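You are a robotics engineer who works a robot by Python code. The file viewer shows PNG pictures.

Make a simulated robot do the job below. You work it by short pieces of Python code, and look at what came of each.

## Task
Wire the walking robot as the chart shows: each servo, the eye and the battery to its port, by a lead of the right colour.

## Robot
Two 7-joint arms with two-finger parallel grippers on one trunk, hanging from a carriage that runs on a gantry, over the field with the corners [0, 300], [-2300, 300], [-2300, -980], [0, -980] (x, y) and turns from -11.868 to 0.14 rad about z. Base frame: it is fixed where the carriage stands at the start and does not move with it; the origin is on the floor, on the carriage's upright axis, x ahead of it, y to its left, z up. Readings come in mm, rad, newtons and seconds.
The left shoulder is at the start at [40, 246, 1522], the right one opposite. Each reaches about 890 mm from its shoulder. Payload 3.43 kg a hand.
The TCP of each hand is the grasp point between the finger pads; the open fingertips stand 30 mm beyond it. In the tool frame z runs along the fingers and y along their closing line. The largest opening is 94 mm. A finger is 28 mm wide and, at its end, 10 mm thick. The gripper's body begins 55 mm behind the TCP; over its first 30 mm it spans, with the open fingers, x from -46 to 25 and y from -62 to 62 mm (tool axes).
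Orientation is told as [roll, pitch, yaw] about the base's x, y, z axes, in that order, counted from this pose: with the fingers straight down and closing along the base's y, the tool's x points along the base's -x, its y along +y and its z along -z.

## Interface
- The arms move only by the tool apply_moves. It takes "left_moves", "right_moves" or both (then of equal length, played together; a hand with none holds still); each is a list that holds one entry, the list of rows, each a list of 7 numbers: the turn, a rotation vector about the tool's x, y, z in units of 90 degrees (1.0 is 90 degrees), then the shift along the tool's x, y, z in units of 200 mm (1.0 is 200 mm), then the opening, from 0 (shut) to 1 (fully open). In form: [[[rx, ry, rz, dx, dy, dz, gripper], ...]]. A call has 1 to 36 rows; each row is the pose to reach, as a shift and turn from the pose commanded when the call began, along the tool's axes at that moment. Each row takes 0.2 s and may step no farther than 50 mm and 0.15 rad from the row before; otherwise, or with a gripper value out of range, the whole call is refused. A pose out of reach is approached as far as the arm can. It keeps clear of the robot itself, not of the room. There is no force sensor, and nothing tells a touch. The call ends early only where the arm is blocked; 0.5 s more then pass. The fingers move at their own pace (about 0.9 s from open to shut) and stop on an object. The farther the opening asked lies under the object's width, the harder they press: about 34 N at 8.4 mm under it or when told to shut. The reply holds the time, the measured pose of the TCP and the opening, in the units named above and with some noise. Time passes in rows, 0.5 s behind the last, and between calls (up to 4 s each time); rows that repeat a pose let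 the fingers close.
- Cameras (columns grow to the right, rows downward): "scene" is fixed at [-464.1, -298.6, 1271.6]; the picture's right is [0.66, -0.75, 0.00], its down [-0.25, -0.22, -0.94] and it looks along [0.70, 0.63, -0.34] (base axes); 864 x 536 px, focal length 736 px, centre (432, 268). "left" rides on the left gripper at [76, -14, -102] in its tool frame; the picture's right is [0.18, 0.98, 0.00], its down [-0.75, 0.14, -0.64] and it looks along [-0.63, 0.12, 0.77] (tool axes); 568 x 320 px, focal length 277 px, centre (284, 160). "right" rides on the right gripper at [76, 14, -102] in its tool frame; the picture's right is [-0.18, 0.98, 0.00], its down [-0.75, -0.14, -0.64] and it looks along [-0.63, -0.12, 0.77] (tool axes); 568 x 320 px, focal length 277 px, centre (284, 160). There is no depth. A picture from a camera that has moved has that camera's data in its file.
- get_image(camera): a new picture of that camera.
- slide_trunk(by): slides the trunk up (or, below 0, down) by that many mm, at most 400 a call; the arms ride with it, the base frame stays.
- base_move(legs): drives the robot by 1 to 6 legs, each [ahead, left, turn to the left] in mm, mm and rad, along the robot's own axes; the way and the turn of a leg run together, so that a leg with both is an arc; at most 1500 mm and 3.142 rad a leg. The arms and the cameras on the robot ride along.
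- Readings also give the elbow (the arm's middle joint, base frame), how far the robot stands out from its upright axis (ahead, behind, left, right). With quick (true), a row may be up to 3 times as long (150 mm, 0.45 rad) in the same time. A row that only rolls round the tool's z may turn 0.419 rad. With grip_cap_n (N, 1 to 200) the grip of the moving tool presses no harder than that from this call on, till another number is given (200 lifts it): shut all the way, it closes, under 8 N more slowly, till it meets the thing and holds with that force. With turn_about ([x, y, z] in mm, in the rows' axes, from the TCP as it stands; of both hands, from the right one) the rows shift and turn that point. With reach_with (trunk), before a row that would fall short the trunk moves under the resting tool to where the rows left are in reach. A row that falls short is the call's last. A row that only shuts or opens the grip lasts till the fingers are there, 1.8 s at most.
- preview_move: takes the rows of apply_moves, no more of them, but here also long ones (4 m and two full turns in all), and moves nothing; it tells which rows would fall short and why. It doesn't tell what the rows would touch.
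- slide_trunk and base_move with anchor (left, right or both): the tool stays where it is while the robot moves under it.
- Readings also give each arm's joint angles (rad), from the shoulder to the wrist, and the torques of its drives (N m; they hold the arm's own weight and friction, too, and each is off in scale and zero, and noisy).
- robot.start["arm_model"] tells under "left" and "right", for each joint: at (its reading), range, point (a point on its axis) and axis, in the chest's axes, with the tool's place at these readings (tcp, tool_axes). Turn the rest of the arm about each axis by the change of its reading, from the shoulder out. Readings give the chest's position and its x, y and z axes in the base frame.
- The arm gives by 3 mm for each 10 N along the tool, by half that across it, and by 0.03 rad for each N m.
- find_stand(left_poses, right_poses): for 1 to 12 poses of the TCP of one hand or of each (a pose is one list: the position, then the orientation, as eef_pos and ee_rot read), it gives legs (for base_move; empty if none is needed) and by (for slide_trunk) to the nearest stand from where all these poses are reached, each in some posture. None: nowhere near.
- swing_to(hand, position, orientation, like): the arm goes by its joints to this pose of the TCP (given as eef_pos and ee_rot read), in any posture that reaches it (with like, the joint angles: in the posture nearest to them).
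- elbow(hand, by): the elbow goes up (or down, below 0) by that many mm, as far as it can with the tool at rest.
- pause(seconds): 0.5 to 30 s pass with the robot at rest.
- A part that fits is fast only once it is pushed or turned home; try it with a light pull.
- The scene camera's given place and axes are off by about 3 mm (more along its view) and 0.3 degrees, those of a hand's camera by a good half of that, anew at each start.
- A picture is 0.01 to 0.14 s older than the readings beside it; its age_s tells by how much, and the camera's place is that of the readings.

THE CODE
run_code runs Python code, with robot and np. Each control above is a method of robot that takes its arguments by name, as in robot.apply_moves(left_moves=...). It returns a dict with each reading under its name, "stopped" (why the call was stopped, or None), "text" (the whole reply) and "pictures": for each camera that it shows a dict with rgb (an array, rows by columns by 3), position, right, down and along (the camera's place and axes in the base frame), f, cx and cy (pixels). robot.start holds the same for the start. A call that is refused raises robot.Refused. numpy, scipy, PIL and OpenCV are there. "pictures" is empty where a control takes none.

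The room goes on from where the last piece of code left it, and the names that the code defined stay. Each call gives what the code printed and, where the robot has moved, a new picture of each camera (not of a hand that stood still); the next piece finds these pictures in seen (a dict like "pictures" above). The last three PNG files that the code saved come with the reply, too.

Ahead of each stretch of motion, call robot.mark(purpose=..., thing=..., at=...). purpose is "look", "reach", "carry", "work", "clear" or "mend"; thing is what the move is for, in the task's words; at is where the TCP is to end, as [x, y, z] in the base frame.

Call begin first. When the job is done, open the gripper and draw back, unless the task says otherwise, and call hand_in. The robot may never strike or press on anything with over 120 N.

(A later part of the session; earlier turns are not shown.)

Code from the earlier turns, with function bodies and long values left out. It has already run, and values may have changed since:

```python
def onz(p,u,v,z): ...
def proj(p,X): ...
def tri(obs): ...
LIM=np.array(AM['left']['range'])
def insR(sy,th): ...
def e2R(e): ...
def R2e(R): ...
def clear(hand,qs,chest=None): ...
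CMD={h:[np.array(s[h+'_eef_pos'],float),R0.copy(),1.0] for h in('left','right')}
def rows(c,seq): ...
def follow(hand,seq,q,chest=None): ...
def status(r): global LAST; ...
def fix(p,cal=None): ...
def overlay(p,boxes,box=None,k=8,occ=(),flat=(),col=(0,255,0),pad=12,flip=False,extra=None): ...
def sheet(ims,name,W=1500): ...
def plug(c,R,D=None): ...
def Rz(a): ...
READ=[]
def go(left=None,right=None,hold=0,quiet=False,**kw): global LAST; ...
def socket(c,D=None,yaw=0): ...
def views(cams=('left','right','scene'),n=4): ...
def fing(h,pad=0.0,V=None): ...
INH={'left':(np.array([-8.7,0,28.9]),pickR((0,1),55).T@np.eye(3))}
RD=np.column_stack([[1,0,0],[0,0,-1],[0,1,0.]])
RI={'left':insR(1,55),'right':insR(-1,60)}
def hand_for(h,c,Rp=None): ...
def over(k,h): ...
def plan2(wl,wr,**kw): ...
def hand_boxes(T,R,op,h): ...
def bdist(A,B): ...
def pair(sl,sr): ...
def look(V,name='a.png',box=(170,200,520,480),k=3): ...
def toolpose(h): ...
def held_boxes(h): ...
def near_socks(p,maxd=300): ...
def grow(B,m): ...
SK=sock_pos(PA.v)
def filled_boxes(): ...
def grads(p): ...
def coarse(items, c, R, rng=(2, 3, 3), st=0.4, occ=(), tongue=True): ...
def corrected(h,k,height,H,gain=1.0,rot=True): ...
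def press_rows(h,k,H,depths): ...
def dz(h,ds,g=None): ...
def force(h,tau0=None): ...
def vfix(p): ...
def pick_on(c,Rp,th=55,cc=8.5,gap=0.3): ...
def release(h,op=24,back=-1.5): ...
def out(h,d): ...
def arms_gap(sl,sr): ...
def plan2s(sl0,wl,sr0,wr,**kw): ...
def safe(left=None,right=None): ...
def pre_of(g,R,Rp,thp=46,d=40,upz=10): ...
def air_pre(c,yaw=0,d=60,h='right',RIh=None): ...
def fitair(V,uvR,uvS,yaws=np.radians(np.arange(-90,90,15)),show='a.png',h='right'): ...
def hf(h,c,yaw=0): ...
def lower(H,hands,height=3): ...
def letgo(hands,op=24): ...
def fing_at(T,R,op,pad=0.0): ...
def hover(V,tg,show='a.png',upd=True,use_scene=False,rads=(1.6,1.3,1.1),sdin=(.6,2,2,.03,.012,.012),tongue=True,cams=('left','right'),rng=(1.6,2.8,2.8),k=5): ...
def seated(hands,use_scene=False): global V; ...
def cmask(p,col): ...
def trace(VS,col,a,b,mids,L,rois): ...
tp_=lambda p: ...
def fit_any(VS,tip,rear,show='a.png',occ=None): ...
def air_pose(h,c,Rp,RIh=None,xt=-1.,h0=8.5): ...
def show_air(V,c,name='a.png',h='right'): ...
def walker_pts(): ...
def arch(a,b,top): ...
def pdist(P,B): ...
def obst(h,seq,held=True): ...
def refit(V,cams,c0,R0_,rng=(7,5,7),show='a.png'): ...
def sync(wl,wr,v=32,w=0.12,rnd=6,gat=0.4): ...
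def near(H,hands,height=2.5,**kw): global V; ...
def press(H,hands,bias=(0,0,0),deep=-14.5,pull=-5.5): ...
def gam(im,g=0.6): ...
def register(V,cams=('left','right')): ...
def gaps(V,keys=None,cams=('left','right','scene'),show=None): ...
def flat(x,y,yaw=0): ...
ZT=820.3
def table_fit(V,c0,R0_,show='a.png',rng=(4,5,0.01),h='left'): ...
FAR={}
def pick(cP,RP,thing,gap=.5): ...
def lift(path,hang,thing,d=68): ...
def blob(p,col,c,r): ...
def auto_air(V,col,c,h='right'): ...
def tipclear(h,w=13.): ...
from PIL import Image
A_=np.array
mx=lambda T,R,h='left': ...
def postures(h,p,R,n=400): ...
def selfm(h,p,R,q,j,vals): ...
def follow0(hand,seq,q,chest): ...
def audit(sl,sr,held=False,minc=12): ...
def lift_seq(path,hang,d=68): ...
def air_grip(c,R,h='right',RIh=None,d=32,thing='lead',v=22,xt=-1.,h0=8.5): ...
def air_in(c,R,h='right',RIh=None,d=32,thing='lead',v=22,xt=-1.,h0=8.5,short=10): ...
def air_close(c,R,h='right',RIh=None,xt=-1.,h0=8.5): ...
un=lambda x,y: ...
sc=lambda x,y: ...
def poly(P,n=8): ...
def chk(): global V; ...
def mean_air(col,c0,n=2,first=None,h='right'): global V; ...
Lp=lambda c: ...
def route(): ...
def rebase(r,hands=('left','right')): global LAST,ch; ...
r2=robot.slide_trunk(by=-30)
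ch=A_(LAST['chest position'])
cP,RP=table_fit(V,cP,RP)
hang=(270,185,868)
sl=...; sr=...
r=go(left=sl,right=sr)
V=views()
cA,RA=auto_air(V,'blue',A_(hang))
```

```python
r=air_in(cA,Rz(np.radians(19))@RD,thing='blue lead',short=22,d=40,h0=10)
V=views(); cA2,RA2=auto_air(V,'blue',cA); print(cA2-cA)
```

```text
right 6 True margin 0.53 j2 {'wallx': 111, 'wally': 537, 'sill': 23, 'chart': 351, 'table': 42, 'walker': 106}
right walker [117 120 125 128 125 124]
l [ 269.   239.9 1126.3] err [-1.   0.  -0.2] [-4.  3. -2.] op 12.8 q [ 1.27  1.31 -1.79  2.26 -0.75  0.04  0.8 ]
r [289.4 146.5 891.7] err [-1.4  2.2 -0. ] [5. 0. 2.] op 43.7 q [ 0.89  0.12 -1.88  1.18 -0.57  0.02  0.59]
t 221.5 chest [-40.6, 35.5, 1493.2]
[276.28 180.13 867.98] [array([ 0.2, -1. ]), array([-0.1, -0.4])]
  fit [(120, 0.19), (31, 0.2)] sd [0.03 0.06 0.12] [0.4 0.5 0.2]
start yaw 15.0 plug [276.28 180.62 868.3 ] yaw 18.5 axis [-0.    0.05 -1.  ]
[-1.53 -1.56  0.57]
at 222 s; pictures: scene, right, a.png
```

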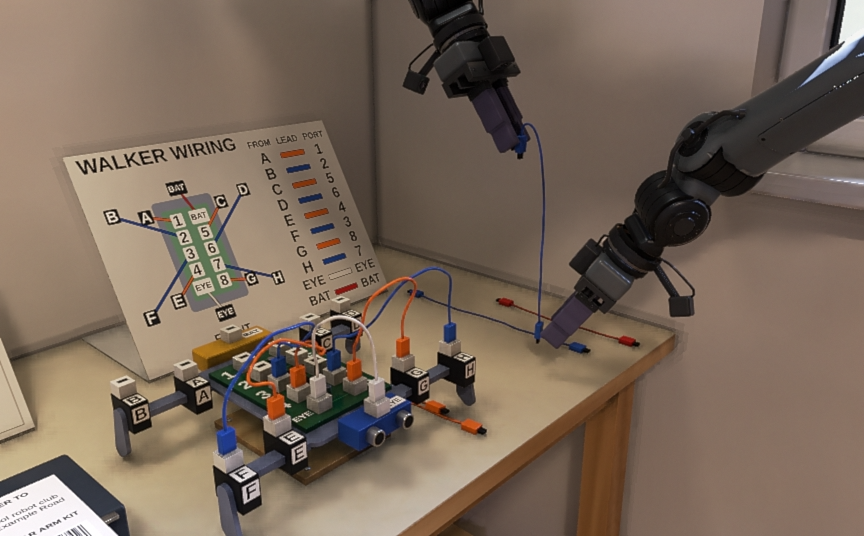

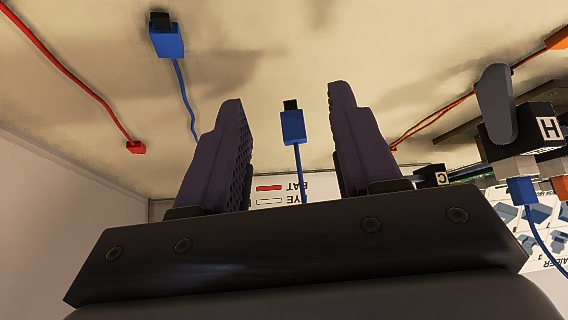

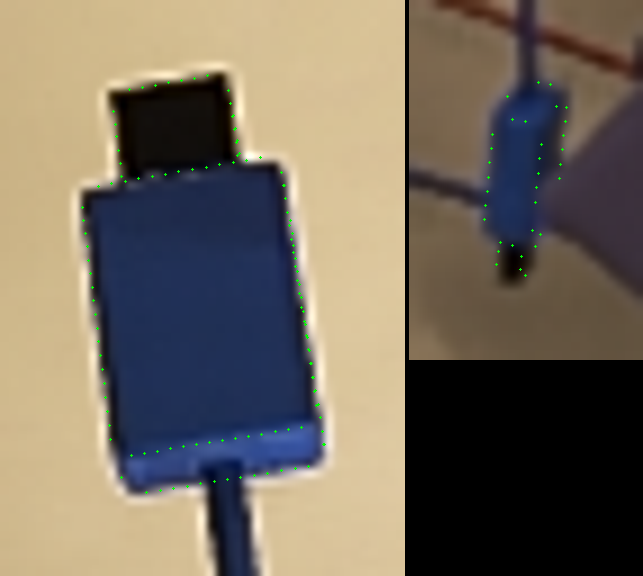

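```python
r=air_close(cA2+[0.3,-0.8,0],RA2,h0=10); assert 11.5<r['right_opening']<14.2
def inhand(h='right'):
    global V
    V=views(); T,Rt=toolpose(h); c,R=refit(V,[h,'scene'],T+Rt@INH[h][0],Rt@INH[h][1],rng=(2,5,5))
    ci=Rt.T@(c-T); INH[h]=(ci*[1,0,1],Rt.T@R); tipclear(h)
inhand()
wl=[hf('left',(195,283,1065)),hf('left',(75,305,1002)),hf('left',(2,291,963)),hf('left',over('6',22))]
wr=[hf('right',(255,212,940),.1),hf('right',(185,250,998)),hf('right',(115,265,1003)),hf('right',(97,268,1002))]
sl,sr=sync(wl,wr,v=30,rnd=5); audit(sl,sr,True); safe(sl,sr)
```

```text
l [ 269.   239.8 1126.2] err [-1.  -0.1 -0.3] [-4.  3. -2.] op 12.8 q [ 1.27  1.31 -1.79  2.26 -0.75  0.04  0.8 ]
r [282.9 161.6 891.4] err [0.6 0.1 0. ] [-1. -3. -3.] op 12.5 q [ 0.86  0.1  -1.87  1.17 -0.53  0.03  0.58]
t 223.8 chest [-40.6, 35.4, 1493.2]
  fit [(83, 0.31), (10, 0.26)] sd [0.06 0.12 0.26] [0.6 1.1 0.3]
shift [-0.18  0.85  1.51] turn [-2.34 -0.18  0.74] at [276.58 181.45 867.53]
right in tool [-1.8  0.  31.6] finger over the socket top when home: 5.2 lowest 2.1 at -12.8
left 14 True margin 0.23 j4 {'wallx': 177, 'wally': 26, 'sill': 211, 'chart': 124, 'table': 110, 'walker': 17}
left walker [210 196 181 167 153 138 123 107  89  77  61  42  29  24]
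right 14 True margin 0.49 j2 {'wallx': 127, 'wally': 433, 'sill': 39, 'chart': 304, 'table': 50, 'walker': 83}
right walker [125 124 121 118 112 102  93  88  86  82  82  86  84  83]
hands gap [120 113 104  98  96  98  87  84  84  86  82  74  62  57] 
plug dist [231 209 185 164 146 132 123 119 120 120 120 121 123 125]
both: every row is in reach
arms gap [130 122 112 106 102  98  99 100 100  99  91  79  69  64]
at 224 s; pictures: scene, right, a.png
```

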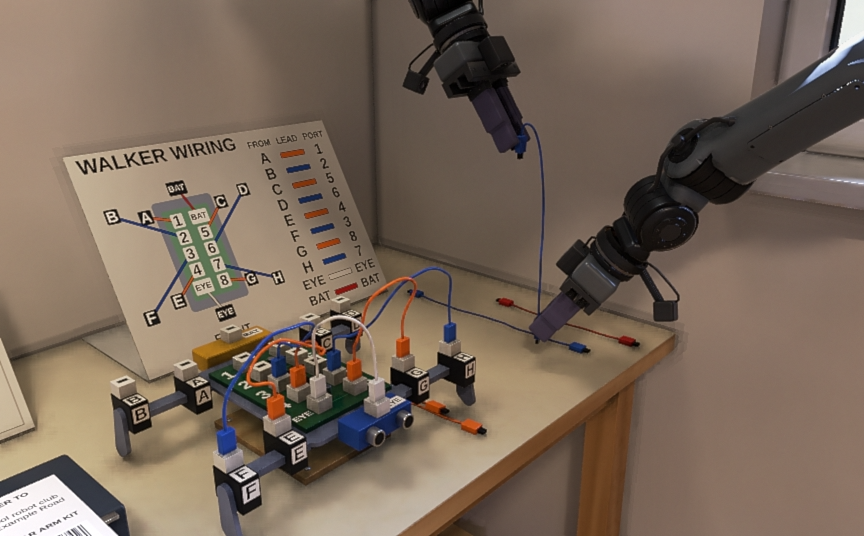

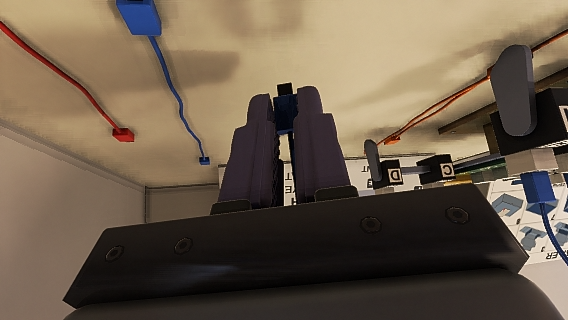

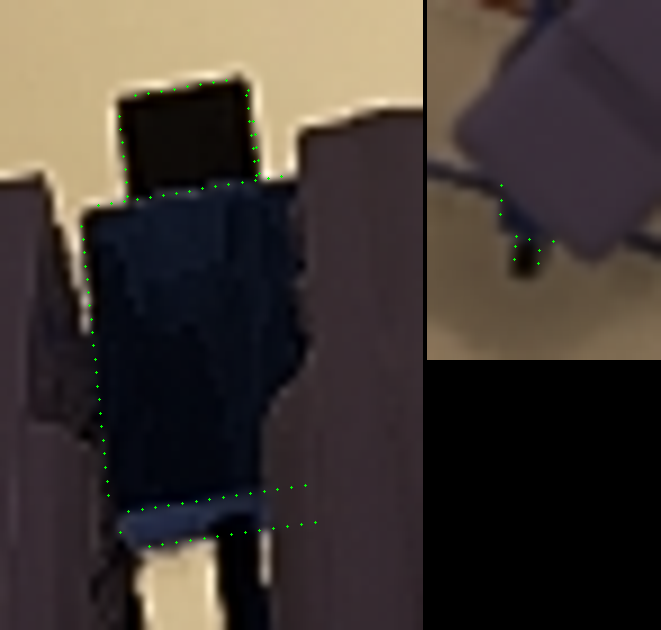

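```python
S=fix(V['scene']); q=fix(V['right'])
print([onz(S,*uv,ZT).round() for uv in[(383,250),(40,357),(70,346)]])
print([onz(q,*uv,ZT).round() for uv in[(148,186),(200,182)]])
X,e=tri([(S,376,243),(q,146,186)]); print(X,e)
def line(q,P): return proj(q,A_(P,float))
im=Image.fromarray(V['scene']['rgb']).point(lambda v:int(255*(v/255)**.7)); from PIL import ImageDraw
d=ImageDraw.Draw(im)
for z in range(822,1250,30):
    u,v=proj(S,A_([503,706,z])); d.point((u,v),fill=(0,255,0))
for x in range(-300,503,25):
    u,v=proj(S,A_([x,706,820.3])); d.point((u,v),fill=(0,255,0))
for y in range(80,706,25):
    u,v=proj(S,A_([503,y,820.3])); d.point((u,v),fill=(0,255,0))
im.crop((0,100,700,400)).resize((1750,750),Image.LANCZOS).save('a.png')
```

```text
[array([476., 671., 820.]), array([-151.,  691.,  820.]), array([-110.,  695.,  820.])]
[array([489., 684., 820.]), array([379., 677., 820.])]
[504.21 719.87 815.67] [array([-0.2,  0.8]), array([-0.3,  0.7])]
at 224 s; pictures: a.png
```

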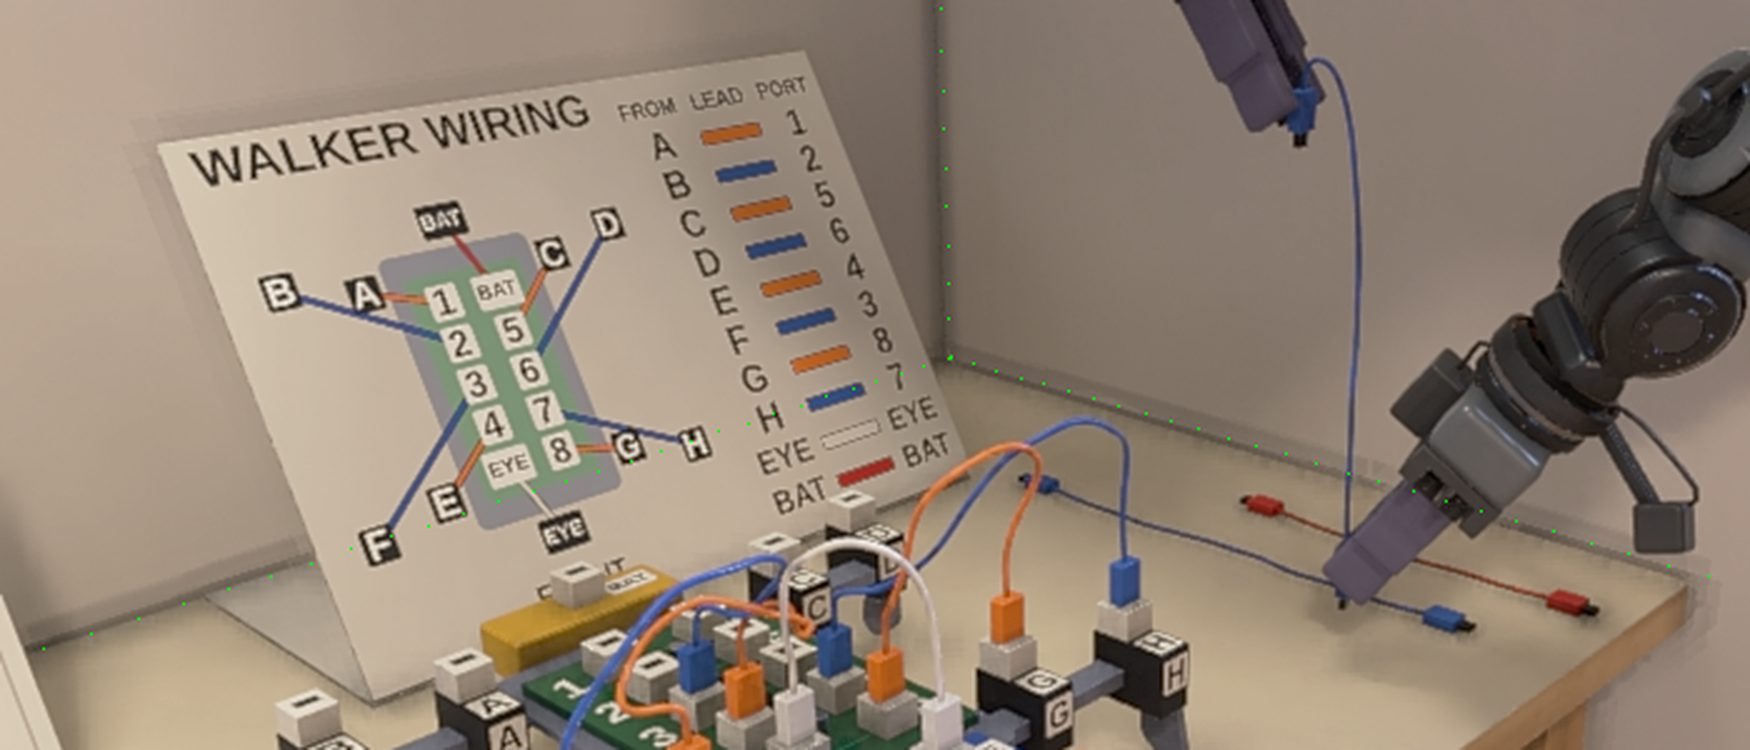

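```python
tg={'left':'6'}
robot.mark(purpose='carry',thing='blue lead to 6',at=sl[-1][0].tolist())
r=go(left=sl,right=sr); print(r['left_elbow'])
```

```text
l [-11.5 307.2 957.7] err [-1.2  0.2 -1.7] [-6.  3. -2.] op 12.8 q [ 0.52  1.41 -2.18  2.1   0.12 -0.05  0.02]
r [  96.5  246.1 1025.2] err [-0.1 -1.2 -0.8] [ 2. -6.  8.] op 12.5 q [ 0.73  0.05 -1.85  1.82 -0.5  -0.83  1.06]
t 227.0 chest [-40.6, 35.4, 1493.1]
[19.8, 613.3, 1417.0]
at 227 s; pictures: scene, right, left
```

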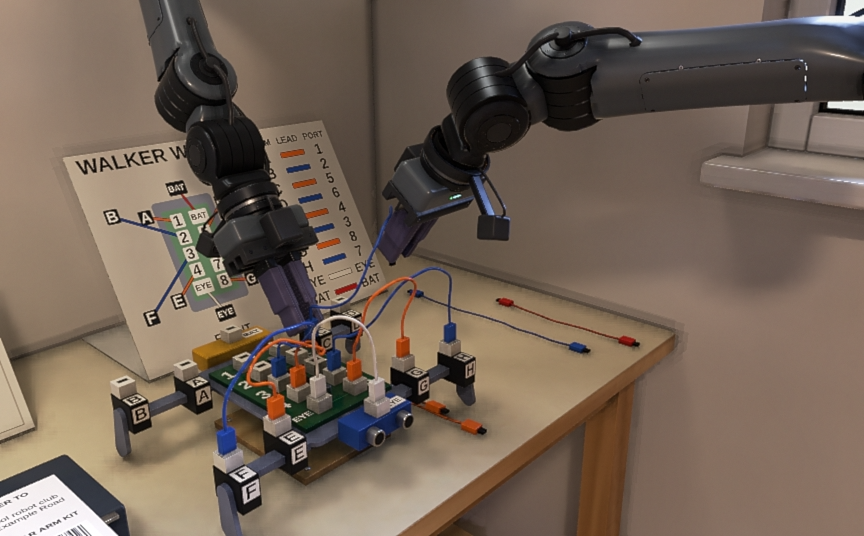

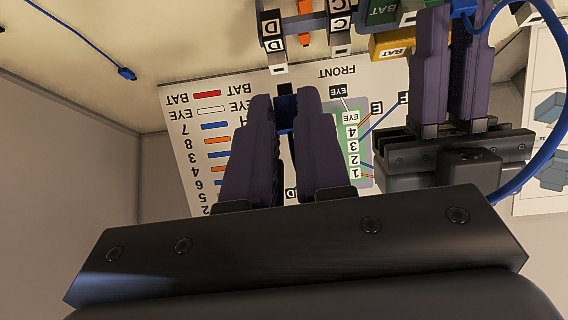

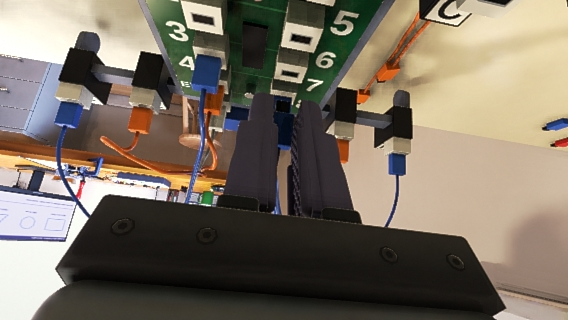

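```python
V=views(); H=hover(V,tg,sdin=(.6,2,2,.05,.012,.012),use_scene=False); tipclear('left')
```

```text
fit [(1048, 0.3), (368, 0.26)] d [array([-0.5,  0.6,  0.9,  1.4,  0.8, -2.8]), array([ 0.5,  1.5,  0.9,  0.2, -1. , -0.6])]
left 6 tip-slot [-1.72  0.28 20.16] tilt [-1.9 -0.9 -0.7] inhand change [-0.08  1.14  0.19] [-1.7  0.5 -1.1] sd [0.06 0.08 0.16]
left in tool [-8.4 -0.1 31. ] finger over the socket top when home: 5.6 lowest -1.0 at 18.4
at 227 s; pictures: a.png
```

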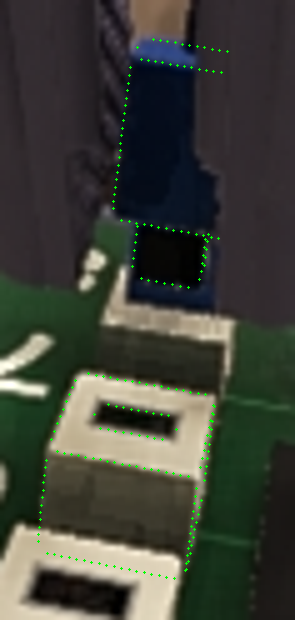

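```python
c,R,e,_=H['left']; B=plug(c,R)
Q=register(V,('left','right','scene'))
sheet([gam(overlay(Q['right'],B,(430,0,510,50),9,occ=fing('left')),.7),gam(overlay(Q['scene'],B+socket(SK['6']),k=10,pad=10,occ=fing('left')),.7)],'a.png')
```

```text
at 227 s; pictures: a.png
```

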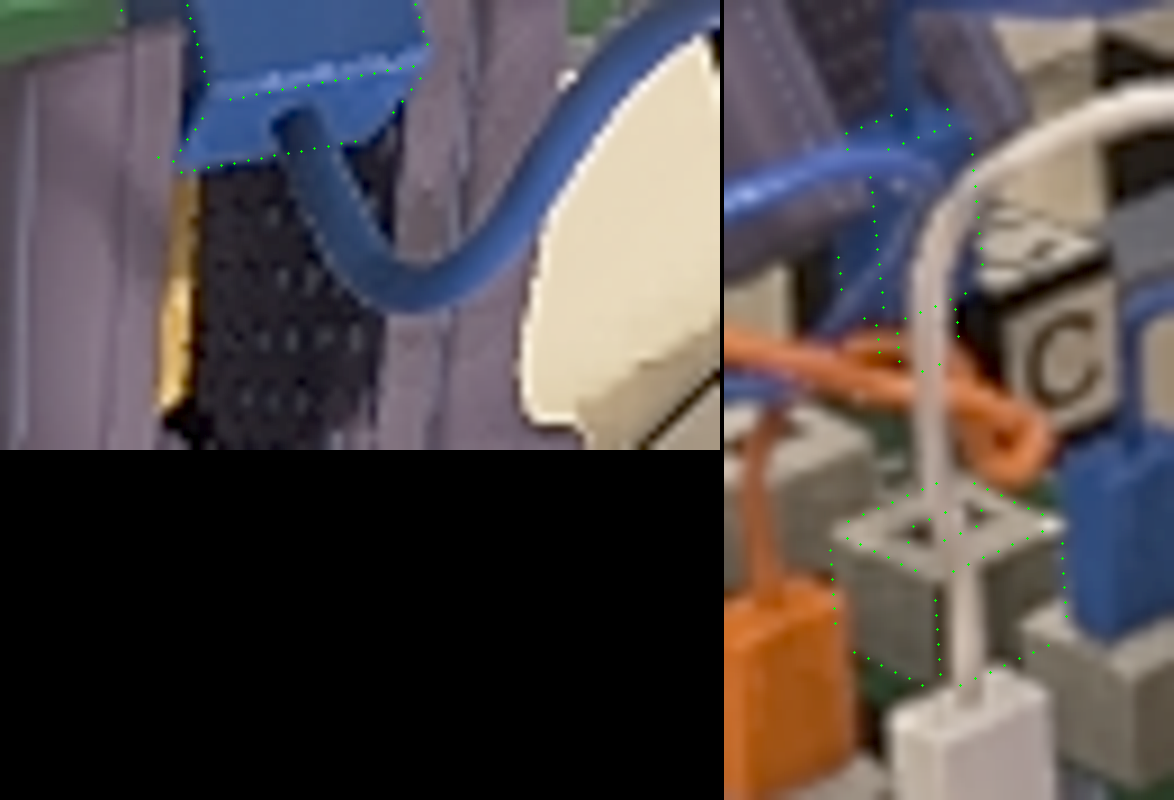

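```python
H=near(H,['left'])
```

```text
l [ -9.6 304.9 942.4] err [-1.3 -0.5 -0.2] [-10.   4.  -7.] op 12.8 q [ 0.51  1.36 -2.17  2.07  0.12 -0.09  0.06]
r [  96.8  246.  1025.2] err [ 0.2 -1.3 -0.8] [ 2. -6.  8.] op 12.5 q [ 0.73  0.05 -1.85  1.82 -0.5  -0.83  1.06]
t 228.3 chest [-40.6, 35.3, 1493.1]
  fit [(1280, 0.35), (294, 0.27)] d [array([ 0.7,  1.3,  0.7, -0.1, -0.9,  1.1]), array([ 0.6,  1.4,  0.6,  0.6, -0.5, -0.3])]
left 6 tip-slot [ 0.94 -0.13  4.07] tilt [-0.3 -0.  -0.2] inhand change [-0.12 -0.03  0.1 ] [0.  0.  0.1] sd [0.07 0.15 0.31]
at 228 s; pictures: scene, left, a.png
```

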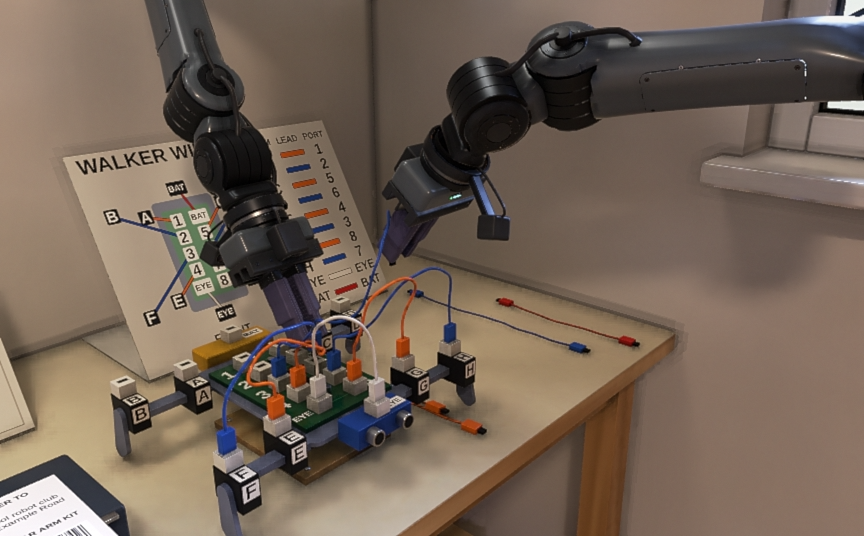

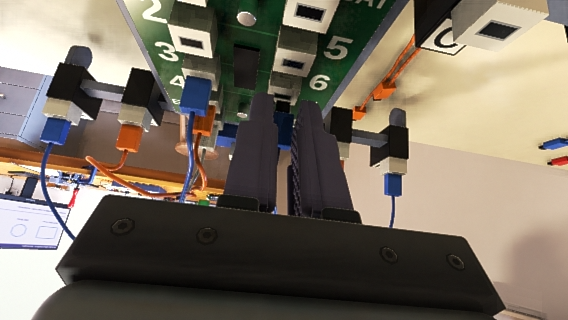

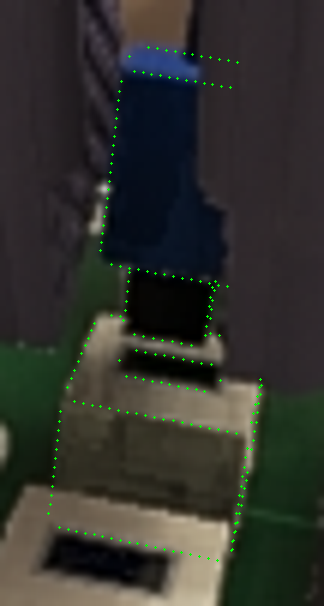

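```python
ok=press(H,['left'],pull=-6.3); print(ok)
if ok: chk()
```

```text
entered (cmd -6) {'left': -2.7} [-10.6]
pressed {'left': -7.1} [-20.8]
pulled (cmd -6.3) {'left': -7.4} [-0.9]
True
6 gap ['l 0.35(0.08)', 's 0.49(0.19)']
at 231 s; pictures: scene, left, a.png
```

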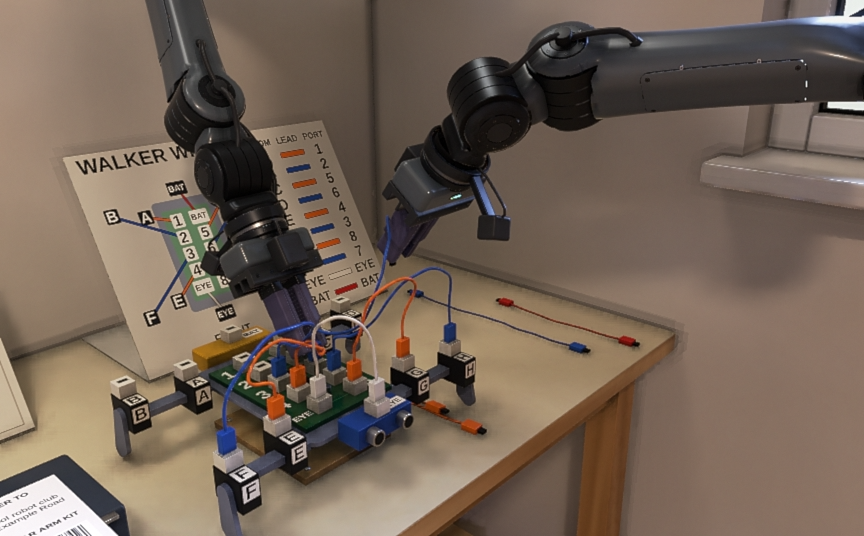

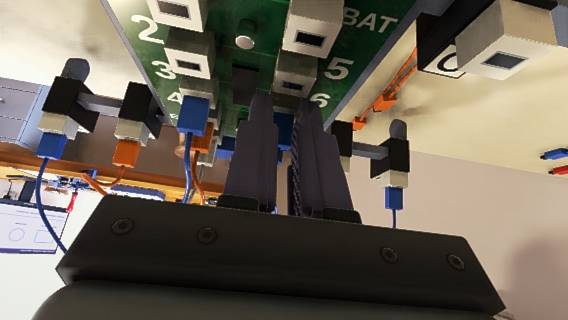

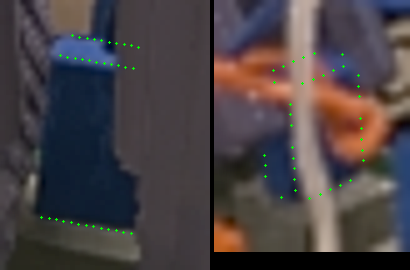

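```python
def route():
    wl=[out('left',55),(A_([5,385,992.]),RI['left'],None),(A_([35,415,980.]),RI['left'],None),(A_([52,424,962.]),RI['left'],None)]
    wr=[hf('right',(101,285,1003)),hf('right',(109,335,1002)),hf('right',(112,374,985)),hf('right',over('D',22))]
    return sync(wl,wr,v=28,rnd=4)
def audit(sl,sr,held=False,minc=12):
    ch=A_(LAST['chest position']); bad=[]
    for h,s in(('left',sl),('right',sr)):
        if s is None: continue
        qs,oks=follow(h,s,LAST[h+'_joint angles'],ch); q0s=follow0(h,s,LAST[h+'_joint angles'],ch); m=np.minimum(qs-LIM[:,0],LIM[:,1]-qs)
        c=clear(h,np.vstack([qs,q0s]),ch); print(h,len(s),oks.all(),'margin %.2f j%d'%(m.min(),m.min(0).argmin()+1),c); obst(h,s,held is True or held==h)
        bad+=[(h,k,v) for k,v in c.items() if k not in('table','walker') and v<minc]
    if sl is not None and sr is not None: pair(sl,sr); arms_gap(sl,sr)
    assert not bad,bad
sl,sr=route(); audit(sl,sr,'right'); safe(sl,sr)
```

```text
left 9 True margin 0.38 j4 {'wallx': 387, 'wally': 27, 'sill': 447, 'chart': 24, 'table': 91, 'walker': -2}
left walker [ 1 21 42 51 50 50 48 42 40]
right 9 True margin 0.19 j2 {'wallx': 227, 'wally': 324, 'sill': 172, 'chart': 182, 'table': 122, 'walker': 29}
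right walker [85 90 99 94 79 64 46 31 24]
right H7 [29 34 45 48 31 10  3  0  0]
hands gap [57 60 68 72 67 53 39 33 30] 
plug dist [136 129 122 116 107  92  77  68  64]
both: every row is in reach
arms gap [63 67 73 76 73 65 54 47 44]
at 231 s; pictures: scene
```

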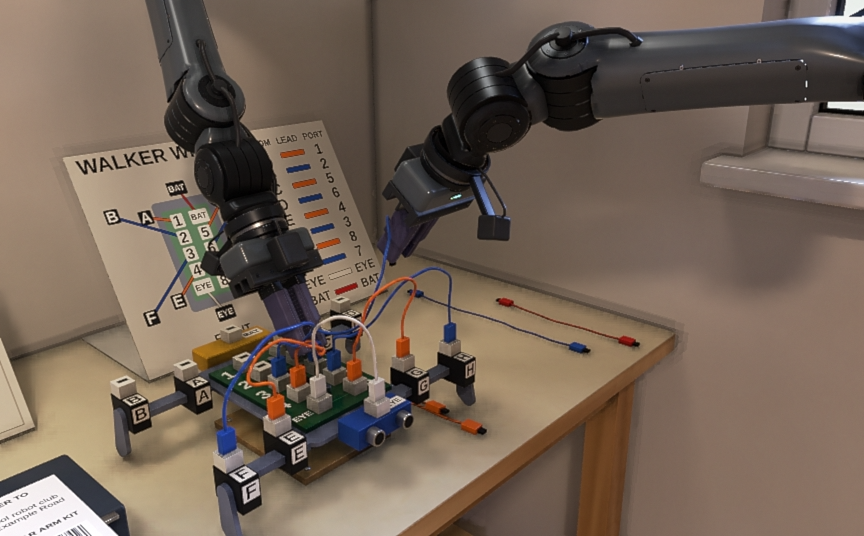

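```python
letgo(['left'],op=23)
sl,sr=route(); safe(sl,sr)
tg={'right':'D'}
robot.mark(purpose='carry',thing='blue lead to D',at=sr[-1][0].tolist())
r=go(left=sl,right=sr)
```

```text
l [ 51.5 423.9 962.7] err [-0.5 -0.1  0.7] [-2.  7. -0.] op 23.0 q [ 0.62  1.58 -2.01  1.91 -0.16  0.29  0.06]
r [113.  357.4 970.3] err [ 1.6  0.4 -1.6] [ 2. -5.  1.] op 12.5 q [ 0.65 -0.27 -1.88  1.28 -0.41 -0.64  0.96]
t 234.3 chest [-40.5, 36.2, 1493.9]
at 234 s; pictures: scene, right, left
```

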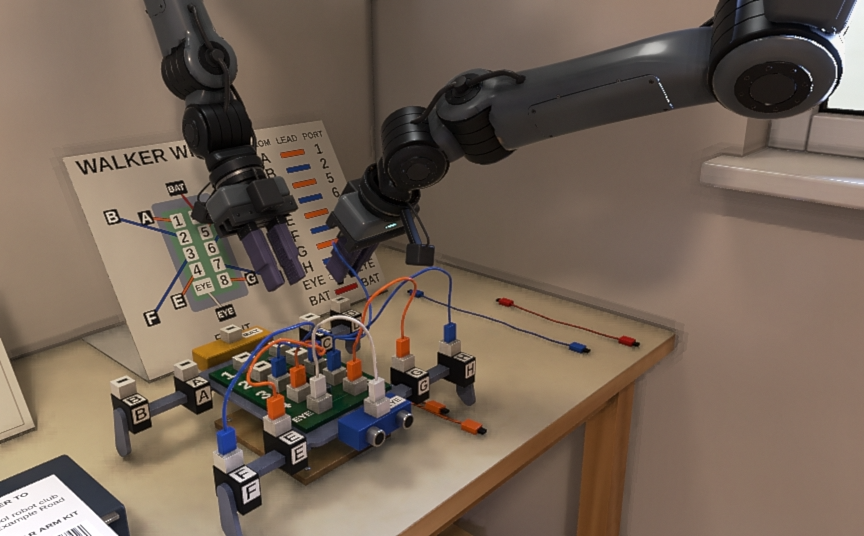

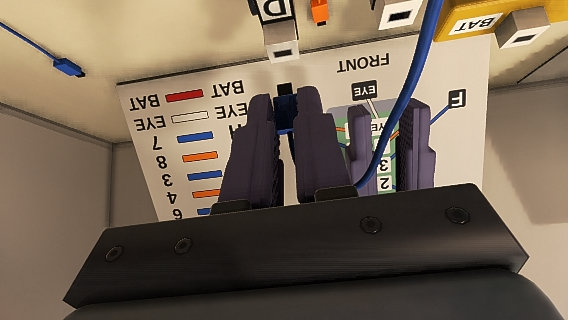

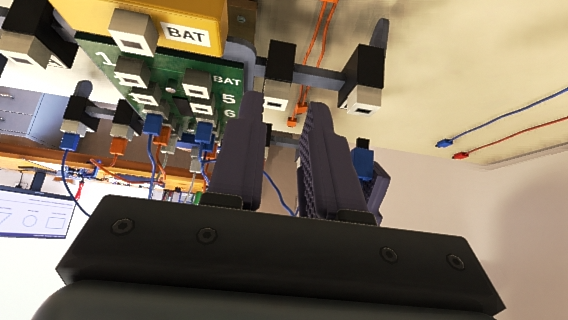

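```python
V=views(); H=hover(V,tg,sdin=(.6,2,2,.05,.012,.012),use_scene=False); tipclear('right')
```

```text
fit [(1096, 0.28), (519, 0.32)] d [array([ 1.7,  1.4, -0.3, -1.7, -0.2, -2.8]), array([-0.6, -0.8,  0.1, -0. , -1.3, -2.3])]
right D tip-slot [ 1.05 -1.22 20.96] tilt [ 0.9 -0.6  0.1] inhand change [-0.31 -0.39 -1.12] [ 0.8 -0.2 -0.3] sd [0.05 0.07 0.15]
right in tool [-1.2  0.3 30.6] finger over the socket top when home: 4.3 lowest 1.9 at -11.8
at 234 s; pictures: a.png
```

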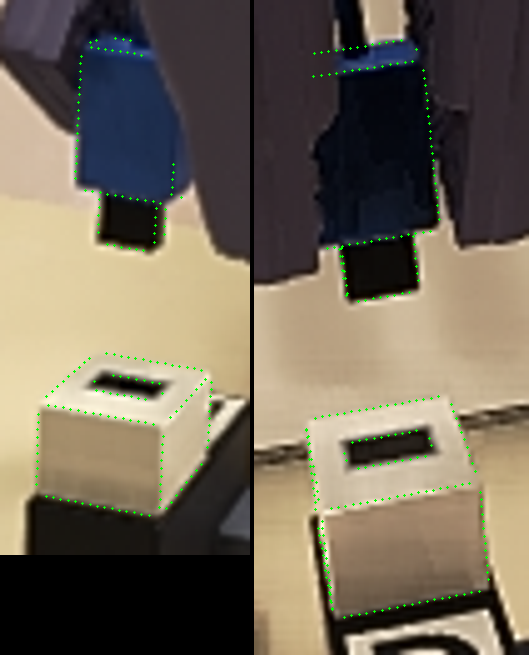

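```python
H=near(H,['right'])
```

```text
l [ 51.3 424.  962.7] err [-0.7  0.   0.7] [-2.  7. -3.] op 23.0 q [ 0.62  1.58 -2.01  1.91 -0.16  0.28  0.06]
r [112.  356.  969.5] err [ 1.2 -2.9 15.8] [ 18. -16.   3.] op 12.5 q [ 0.65 -0.27 -1.88  1.27 -0.41 -0.63  0.96]
t 234.9 chest [-40.6, 36.2, 1493.9]
  fit [(1099, 0.27), (540, 0.34)] d [array([ 1.6,  1.4, -0.3, -0.3, -0.4,  0.5]), array([ 0.7,  1.1, -0.9, -2.1, -0.6, -0.7])]
right D tip-slot [ 1.31 -0.95 19.19] tilt [ 0.8 -0.8  0.2] inhand change [-0.06 -0.05 -0.12] [ 0.  -0.1 -0.2] sd [0.04 0.06 0.13]
at 235 s; pictures: scene, a.png
```

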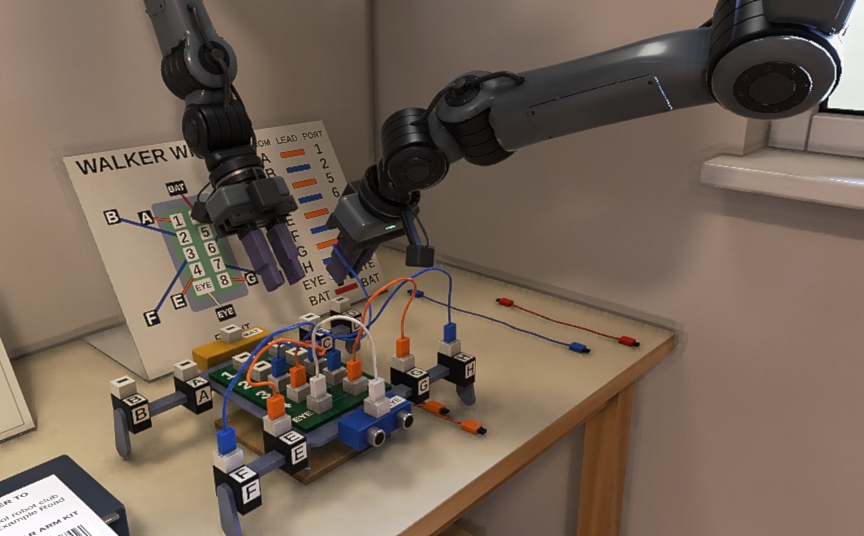

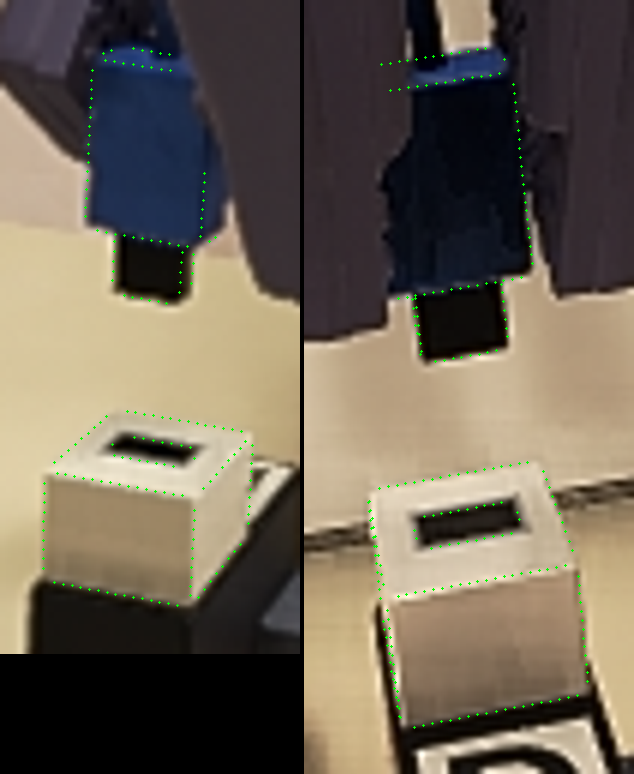

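```python
print(LAST['text'])
want=[x for x in CMD['right']]
cur=[A_(LAST['right_eef_pos'],float),e2R(LAST['right_ee_rot']),0.0]
print(robot.preview_move(right_moves=[rows(cur,[(cur[0]+[0,0,-d],cur[1],0.0) for d in(3,8,16,24,32)])])['text'])
```

```text
t: 234.9
left_eef_pos: [51.3, 424.0, 962.7]
left_ee_rot: [-0.009, -0.613, -1.569]
left_opening: 23.0
left_joint angles: [0.618, 1.58, -2.009, 1.911, -0.162, 0.284, 0.058]
left_joint torques: [1.72, 19.8, -0.6, 2.81, 0.07, 0.29, -0.19]
left_elbow: [7.2, 623.5, 1465.2]
right_eef_pos: [112.0, 356.0, 969.5]
right_ee_rot: [-0.022, -0.654, 1.58]
right_opening: 12.5
right_joint angles: [0.649, -0.274, -1.88, 1.272, -0.407, -0.634, 0.958]
right_joint torques: [7.73, -18.35, 4.35, 3.73, 1.52, 0.39, 0.06]
right_elbow: [184.8, -88.6, 1233.4]
right hand out of reach, approached as far as the arm can: row 2 (row 2: the arm would meet the robot's body; short by 7.0 mm and 0.0 rad)
right joints allow a turn about the tool's z of: [0.0, -0.349]
trunk travel left (down, up): [-646.0, 135.0]
robot x, y, heading: [-42.3, 37.7, 0.001]
stands out: [305.0, 94.0, 649.0, 317.0]
chest position: [-40.6, 36.2, 1493.9]
chest axes: [[1.0, -0.0001, 0.0], [0.0001, 1.0, 0.0], [0.0, 0.0, 1.0]]
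right hand would fall short: row 2, 3, 4, 5 (row 2: the arm would meet the robot's body; short by 5.0 mm and 0.0 rad; the last pose is in reach with the trunk moved by -50.0 mm; with reach_with the robot looks for a place from which the rows are in reach)
at 235 s; pictures: scene
```

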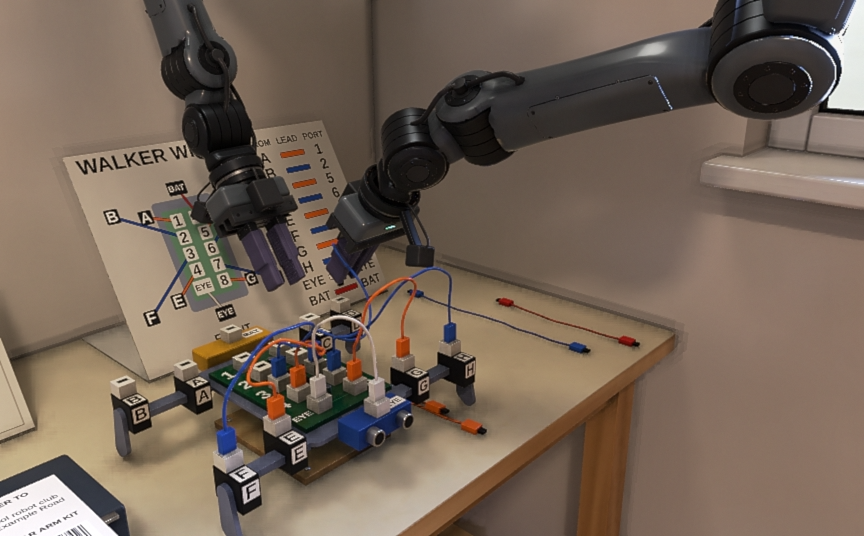

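```python
CMD['right']=[A_(LAST['right_eef_pos'],float)-[0.8,-0.5,-0.8],e2R(LAST['right_ee_rot']),0.0]
def P6(p,R): return [float(v) for v in p]+[float(v) for v in R2e(R)]
def rp(k,hh,lean=35):
    R=insR(-1,90-lean); return P6(SK[k]+[0,0,10+hh]-R@[-1.2,0,30.6],R)
for lean in(35,42):
  for ks in('D','C','A','B','ABCD'):
    o=robot.find_stand(right_poses=[rp(k,hh,lean) for k in ks for hh in(-8,35)]); print(lean,ks,o if not isinstance(o,dict) else o.get('text',o))
```

```text
35 D legs: []
by: -100.0
35 C legs: [[0.0, 75.0, 0.0]]
by: 0.0
35 A legs: [[0.0, 75.0, 0.0]]
by: 0.0
35 B legs: [[0.0, 75.0, 0.0]]
by: -100.0
35 ABCD legs: [[0.0, 75.0, 0.0]]
by: -100.0
42 D legs: []
by: -100.0
42 C legs: []
by: -100.0
42 A legs: [[0.0, 75.0, 0.0]]
by: 0.0
42 B legs: [[0.0, 75.0, 0.0]]
by: -100.0
42 ABCD legs: [[0.0, 75.0, 0.0]]
by: -100.0
at 235 s; pictures: scene
```

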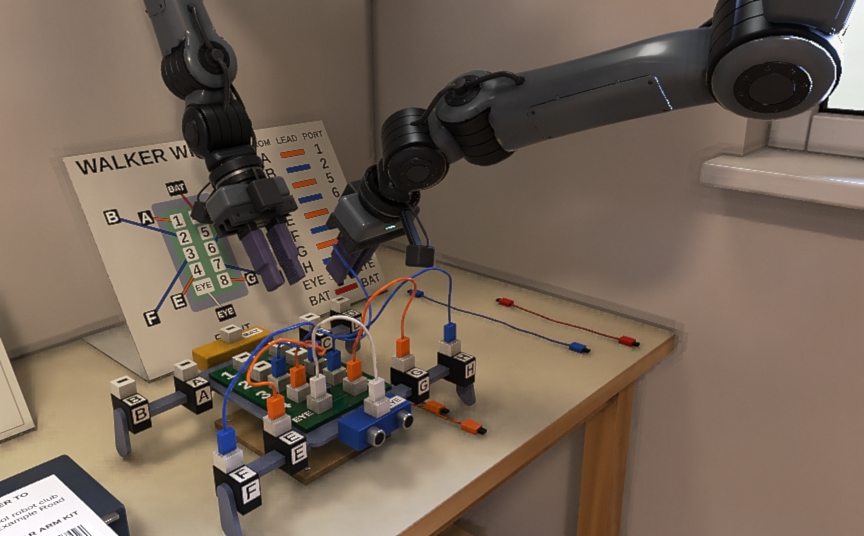

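```python
robot.mark(purpose='mend',thing='blue lead to D (trunk lower for reach)',at=CMD['right'][0].tolist())
r2=robot.slide_trunk(by=-55,anchor='both'); rebase(r2); status(r2); READ.append({k:v for k,v in r2.items() if k!='pictures'}); ch=A_(LAST['chest position']); CHEST=ch.copy()
print(r2['text'][-400:])
V=views(); H=hover(V,tg,rng=(.4,.8,.8),k=6,sdin=(.3,.4,.4,.01,.01,.01))
```

```text
left moved [1.9 0.6 0.4] [0. 0. 0.]
right moved [0.4 1.8 0.7] [0. 0. 2.]
chest [-40.6, 36.2, 1493.9] [-40.4, 36.5, 1437.1] [[1.0, -0.0001, -0.0001], [0.0001, 1.0, 0.0], [0.0001, 0.0, 1.0]] [-42.3, 37.7, 0.001] None
l [ 53.2 424.6 963.1] err [1.2 0.6 1.1] [-2.  7. -3.] op 23.0 q [ 0.69  1.76 -1.97  2.07 -0.3   0.28  0.03]
r [112.4 357.8 970.2] err [ 1.2  1.3 -0.1] [0. 0. 2.] op 12.5 q [ 0.69 -0.26 -1.78  1.43 -0.56 -0.74  1.05]
t 236.4 chest [-40.4, 36.5, 1437.1]
s: [0.689, -0.258, -1.78, 1.428, -0.56, -0.74, 1.051]
right_joint torques: [8.31, -17.68, 4.67, 3.97, 1.56, 0.36, -0.02]
right_elbow: [196.5, -93.6, 1182.9]
trunk travel left (down, up): [-591.0, 190.0]
robot x, y, heading: [-42.3, 37.7, 0.001]
stands out: [318.0, 94.0, 651.0, 316.0]
chest position: [-40.4, 36.5, 1437.1]
chest axes: [[1.0, -0.0001, -0.0001], [0.0001, 1.0, 0.0], [0.0001, 0.0, 1.0]]
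  fit [(1086, 0.28), (527, 0.33)] d [array([-0.7,  0.8, -0.2,  0.5,  0.2,  0.7]), array([ 0. , -0.3, -0.8, -0.9, -0.9, -1.9])]
right D tip-slot [ 1.02 -0.43 19.92] tilt [ 0.8 -0.7  0.2] inhand change [0.03 0.03 0.08] [-0.1 -0.   0. ] sd [0.04 0.07 0.14]
at 236 s; pictures: scene, a.png
```

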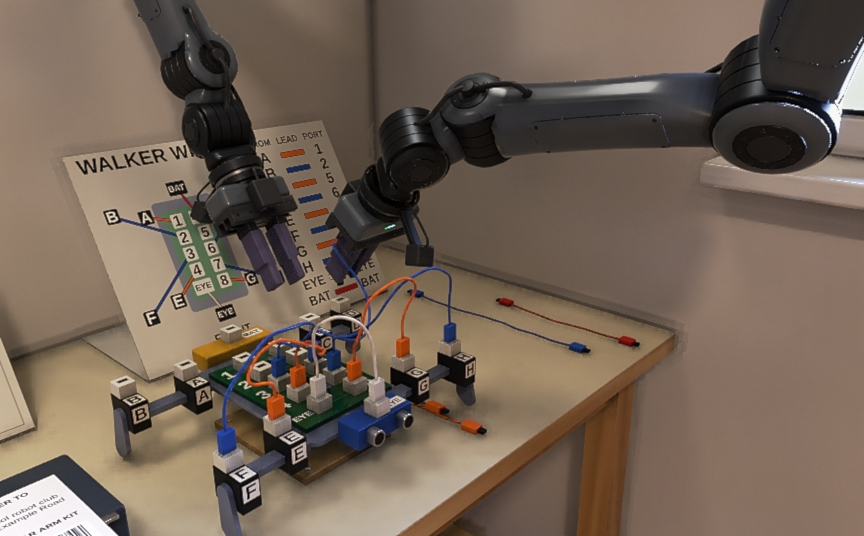

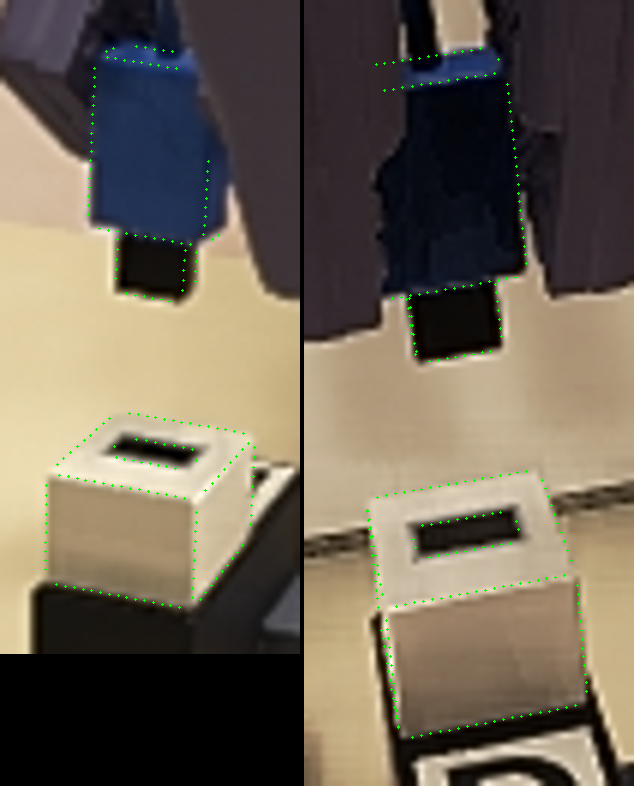

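```python
tr=[(*corrected('right','D',hh,H),0.0) for hh in(12,2.5,-6,-15,-17)]
safe(right=tr)
H=near(H,['right'])
```

```text
l [ 53.6 424.5 962.6] err [1.6 0.5 0.6] [-2.  7. -3.] op 23.0 q [ 0.69  1.76 -1.97  2.07 -0.3   0.28  0.03]
r [110.2 357.5 952.6] err [-0.4 -0.  -0.6] [ 7. -0.  5.] op 12.5 q [ 0.67 -0.27 -1.8   1.37 -0.54 -0.71  1.03]
t 237.7 chest [-40.3, 36.5, 1437.1]
  fit [(1108, 0.27), (564, 0.33)] d [array([-0.7,  0.8, -0.3, -0.4, -0.5,  0.6]), array([ 2. ,  0.4, -1.2, -1.7, -0.7, -0. ])]
right D tip-slot [ 0.27 -0.43  1.88] tilt [ 0.4 -0.2 -0.2] inhand change [-0.02 -0.09 -0.07] [ 0.1  0.4 -0.2] sd [0.04 0.06 0.12]
at 238 s; pictures: scene, right, a.png
```

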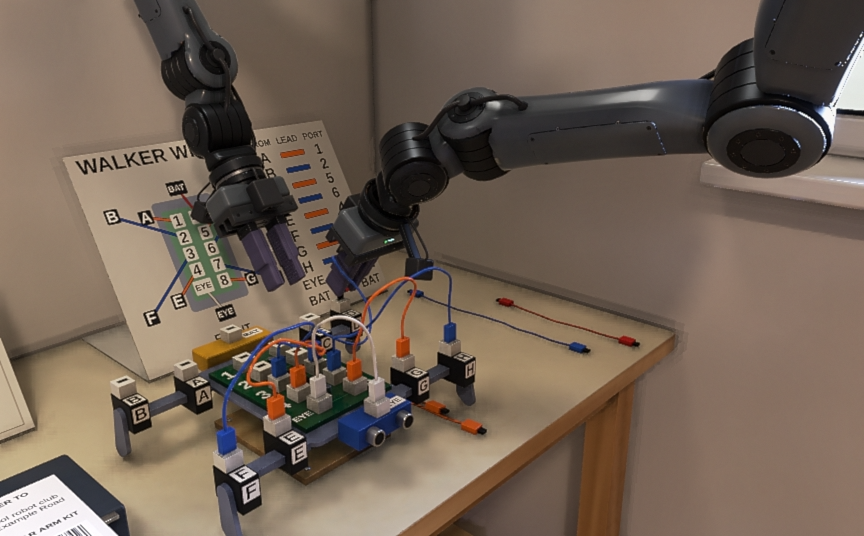

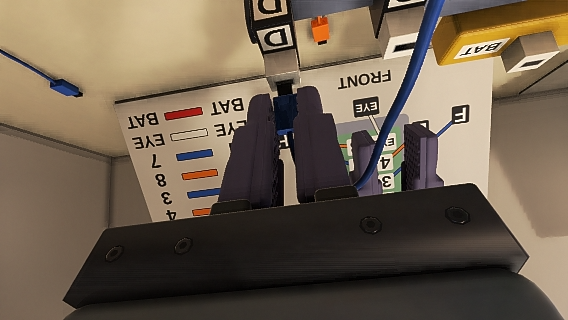

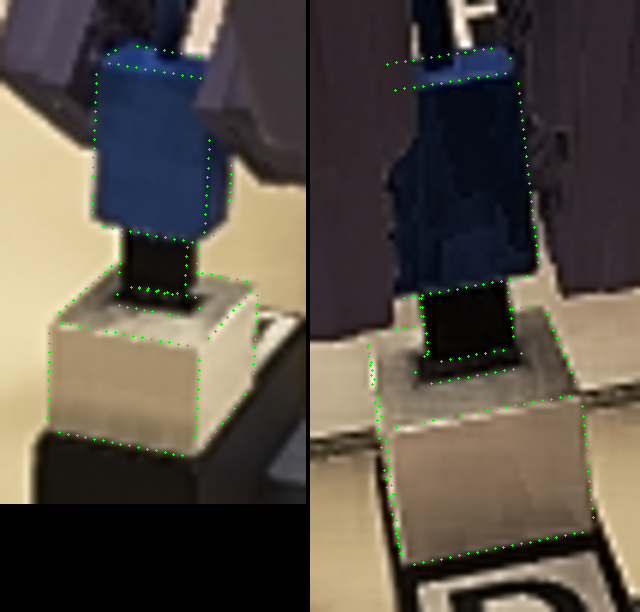

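```python
safe(right=[(*corrected('right','D',hh,H),0.0) for hh in(-3,-9,-15)])
ok=press(H,['right'],pull=-6.3); print(ok,[l for l in LAST['text'].split('\n') if 'reach' in l])
if ok: chk(); gaps(V,['6','7','3'])
```

```text
entered (cmd -6) {'right': -4.6} [-7.3]
pressed {'right': -8.7} [-12.9]
pulled (cmd -6.3) {'right': -8.4} [-5.4]
True []
D gap ['l 0.24(0.09)', 'r 0.11(0.07)']
6 gap ['l 0.32(0.10)', 's 0.32(0.17)']
7 gap ['l 0.21(0.14)', 's 0.30(0.14)']
3 gap ['l 0.24(0.09)', 's 0.23(0.15)']
at 241 s; pictures: scene, right, a.png
```

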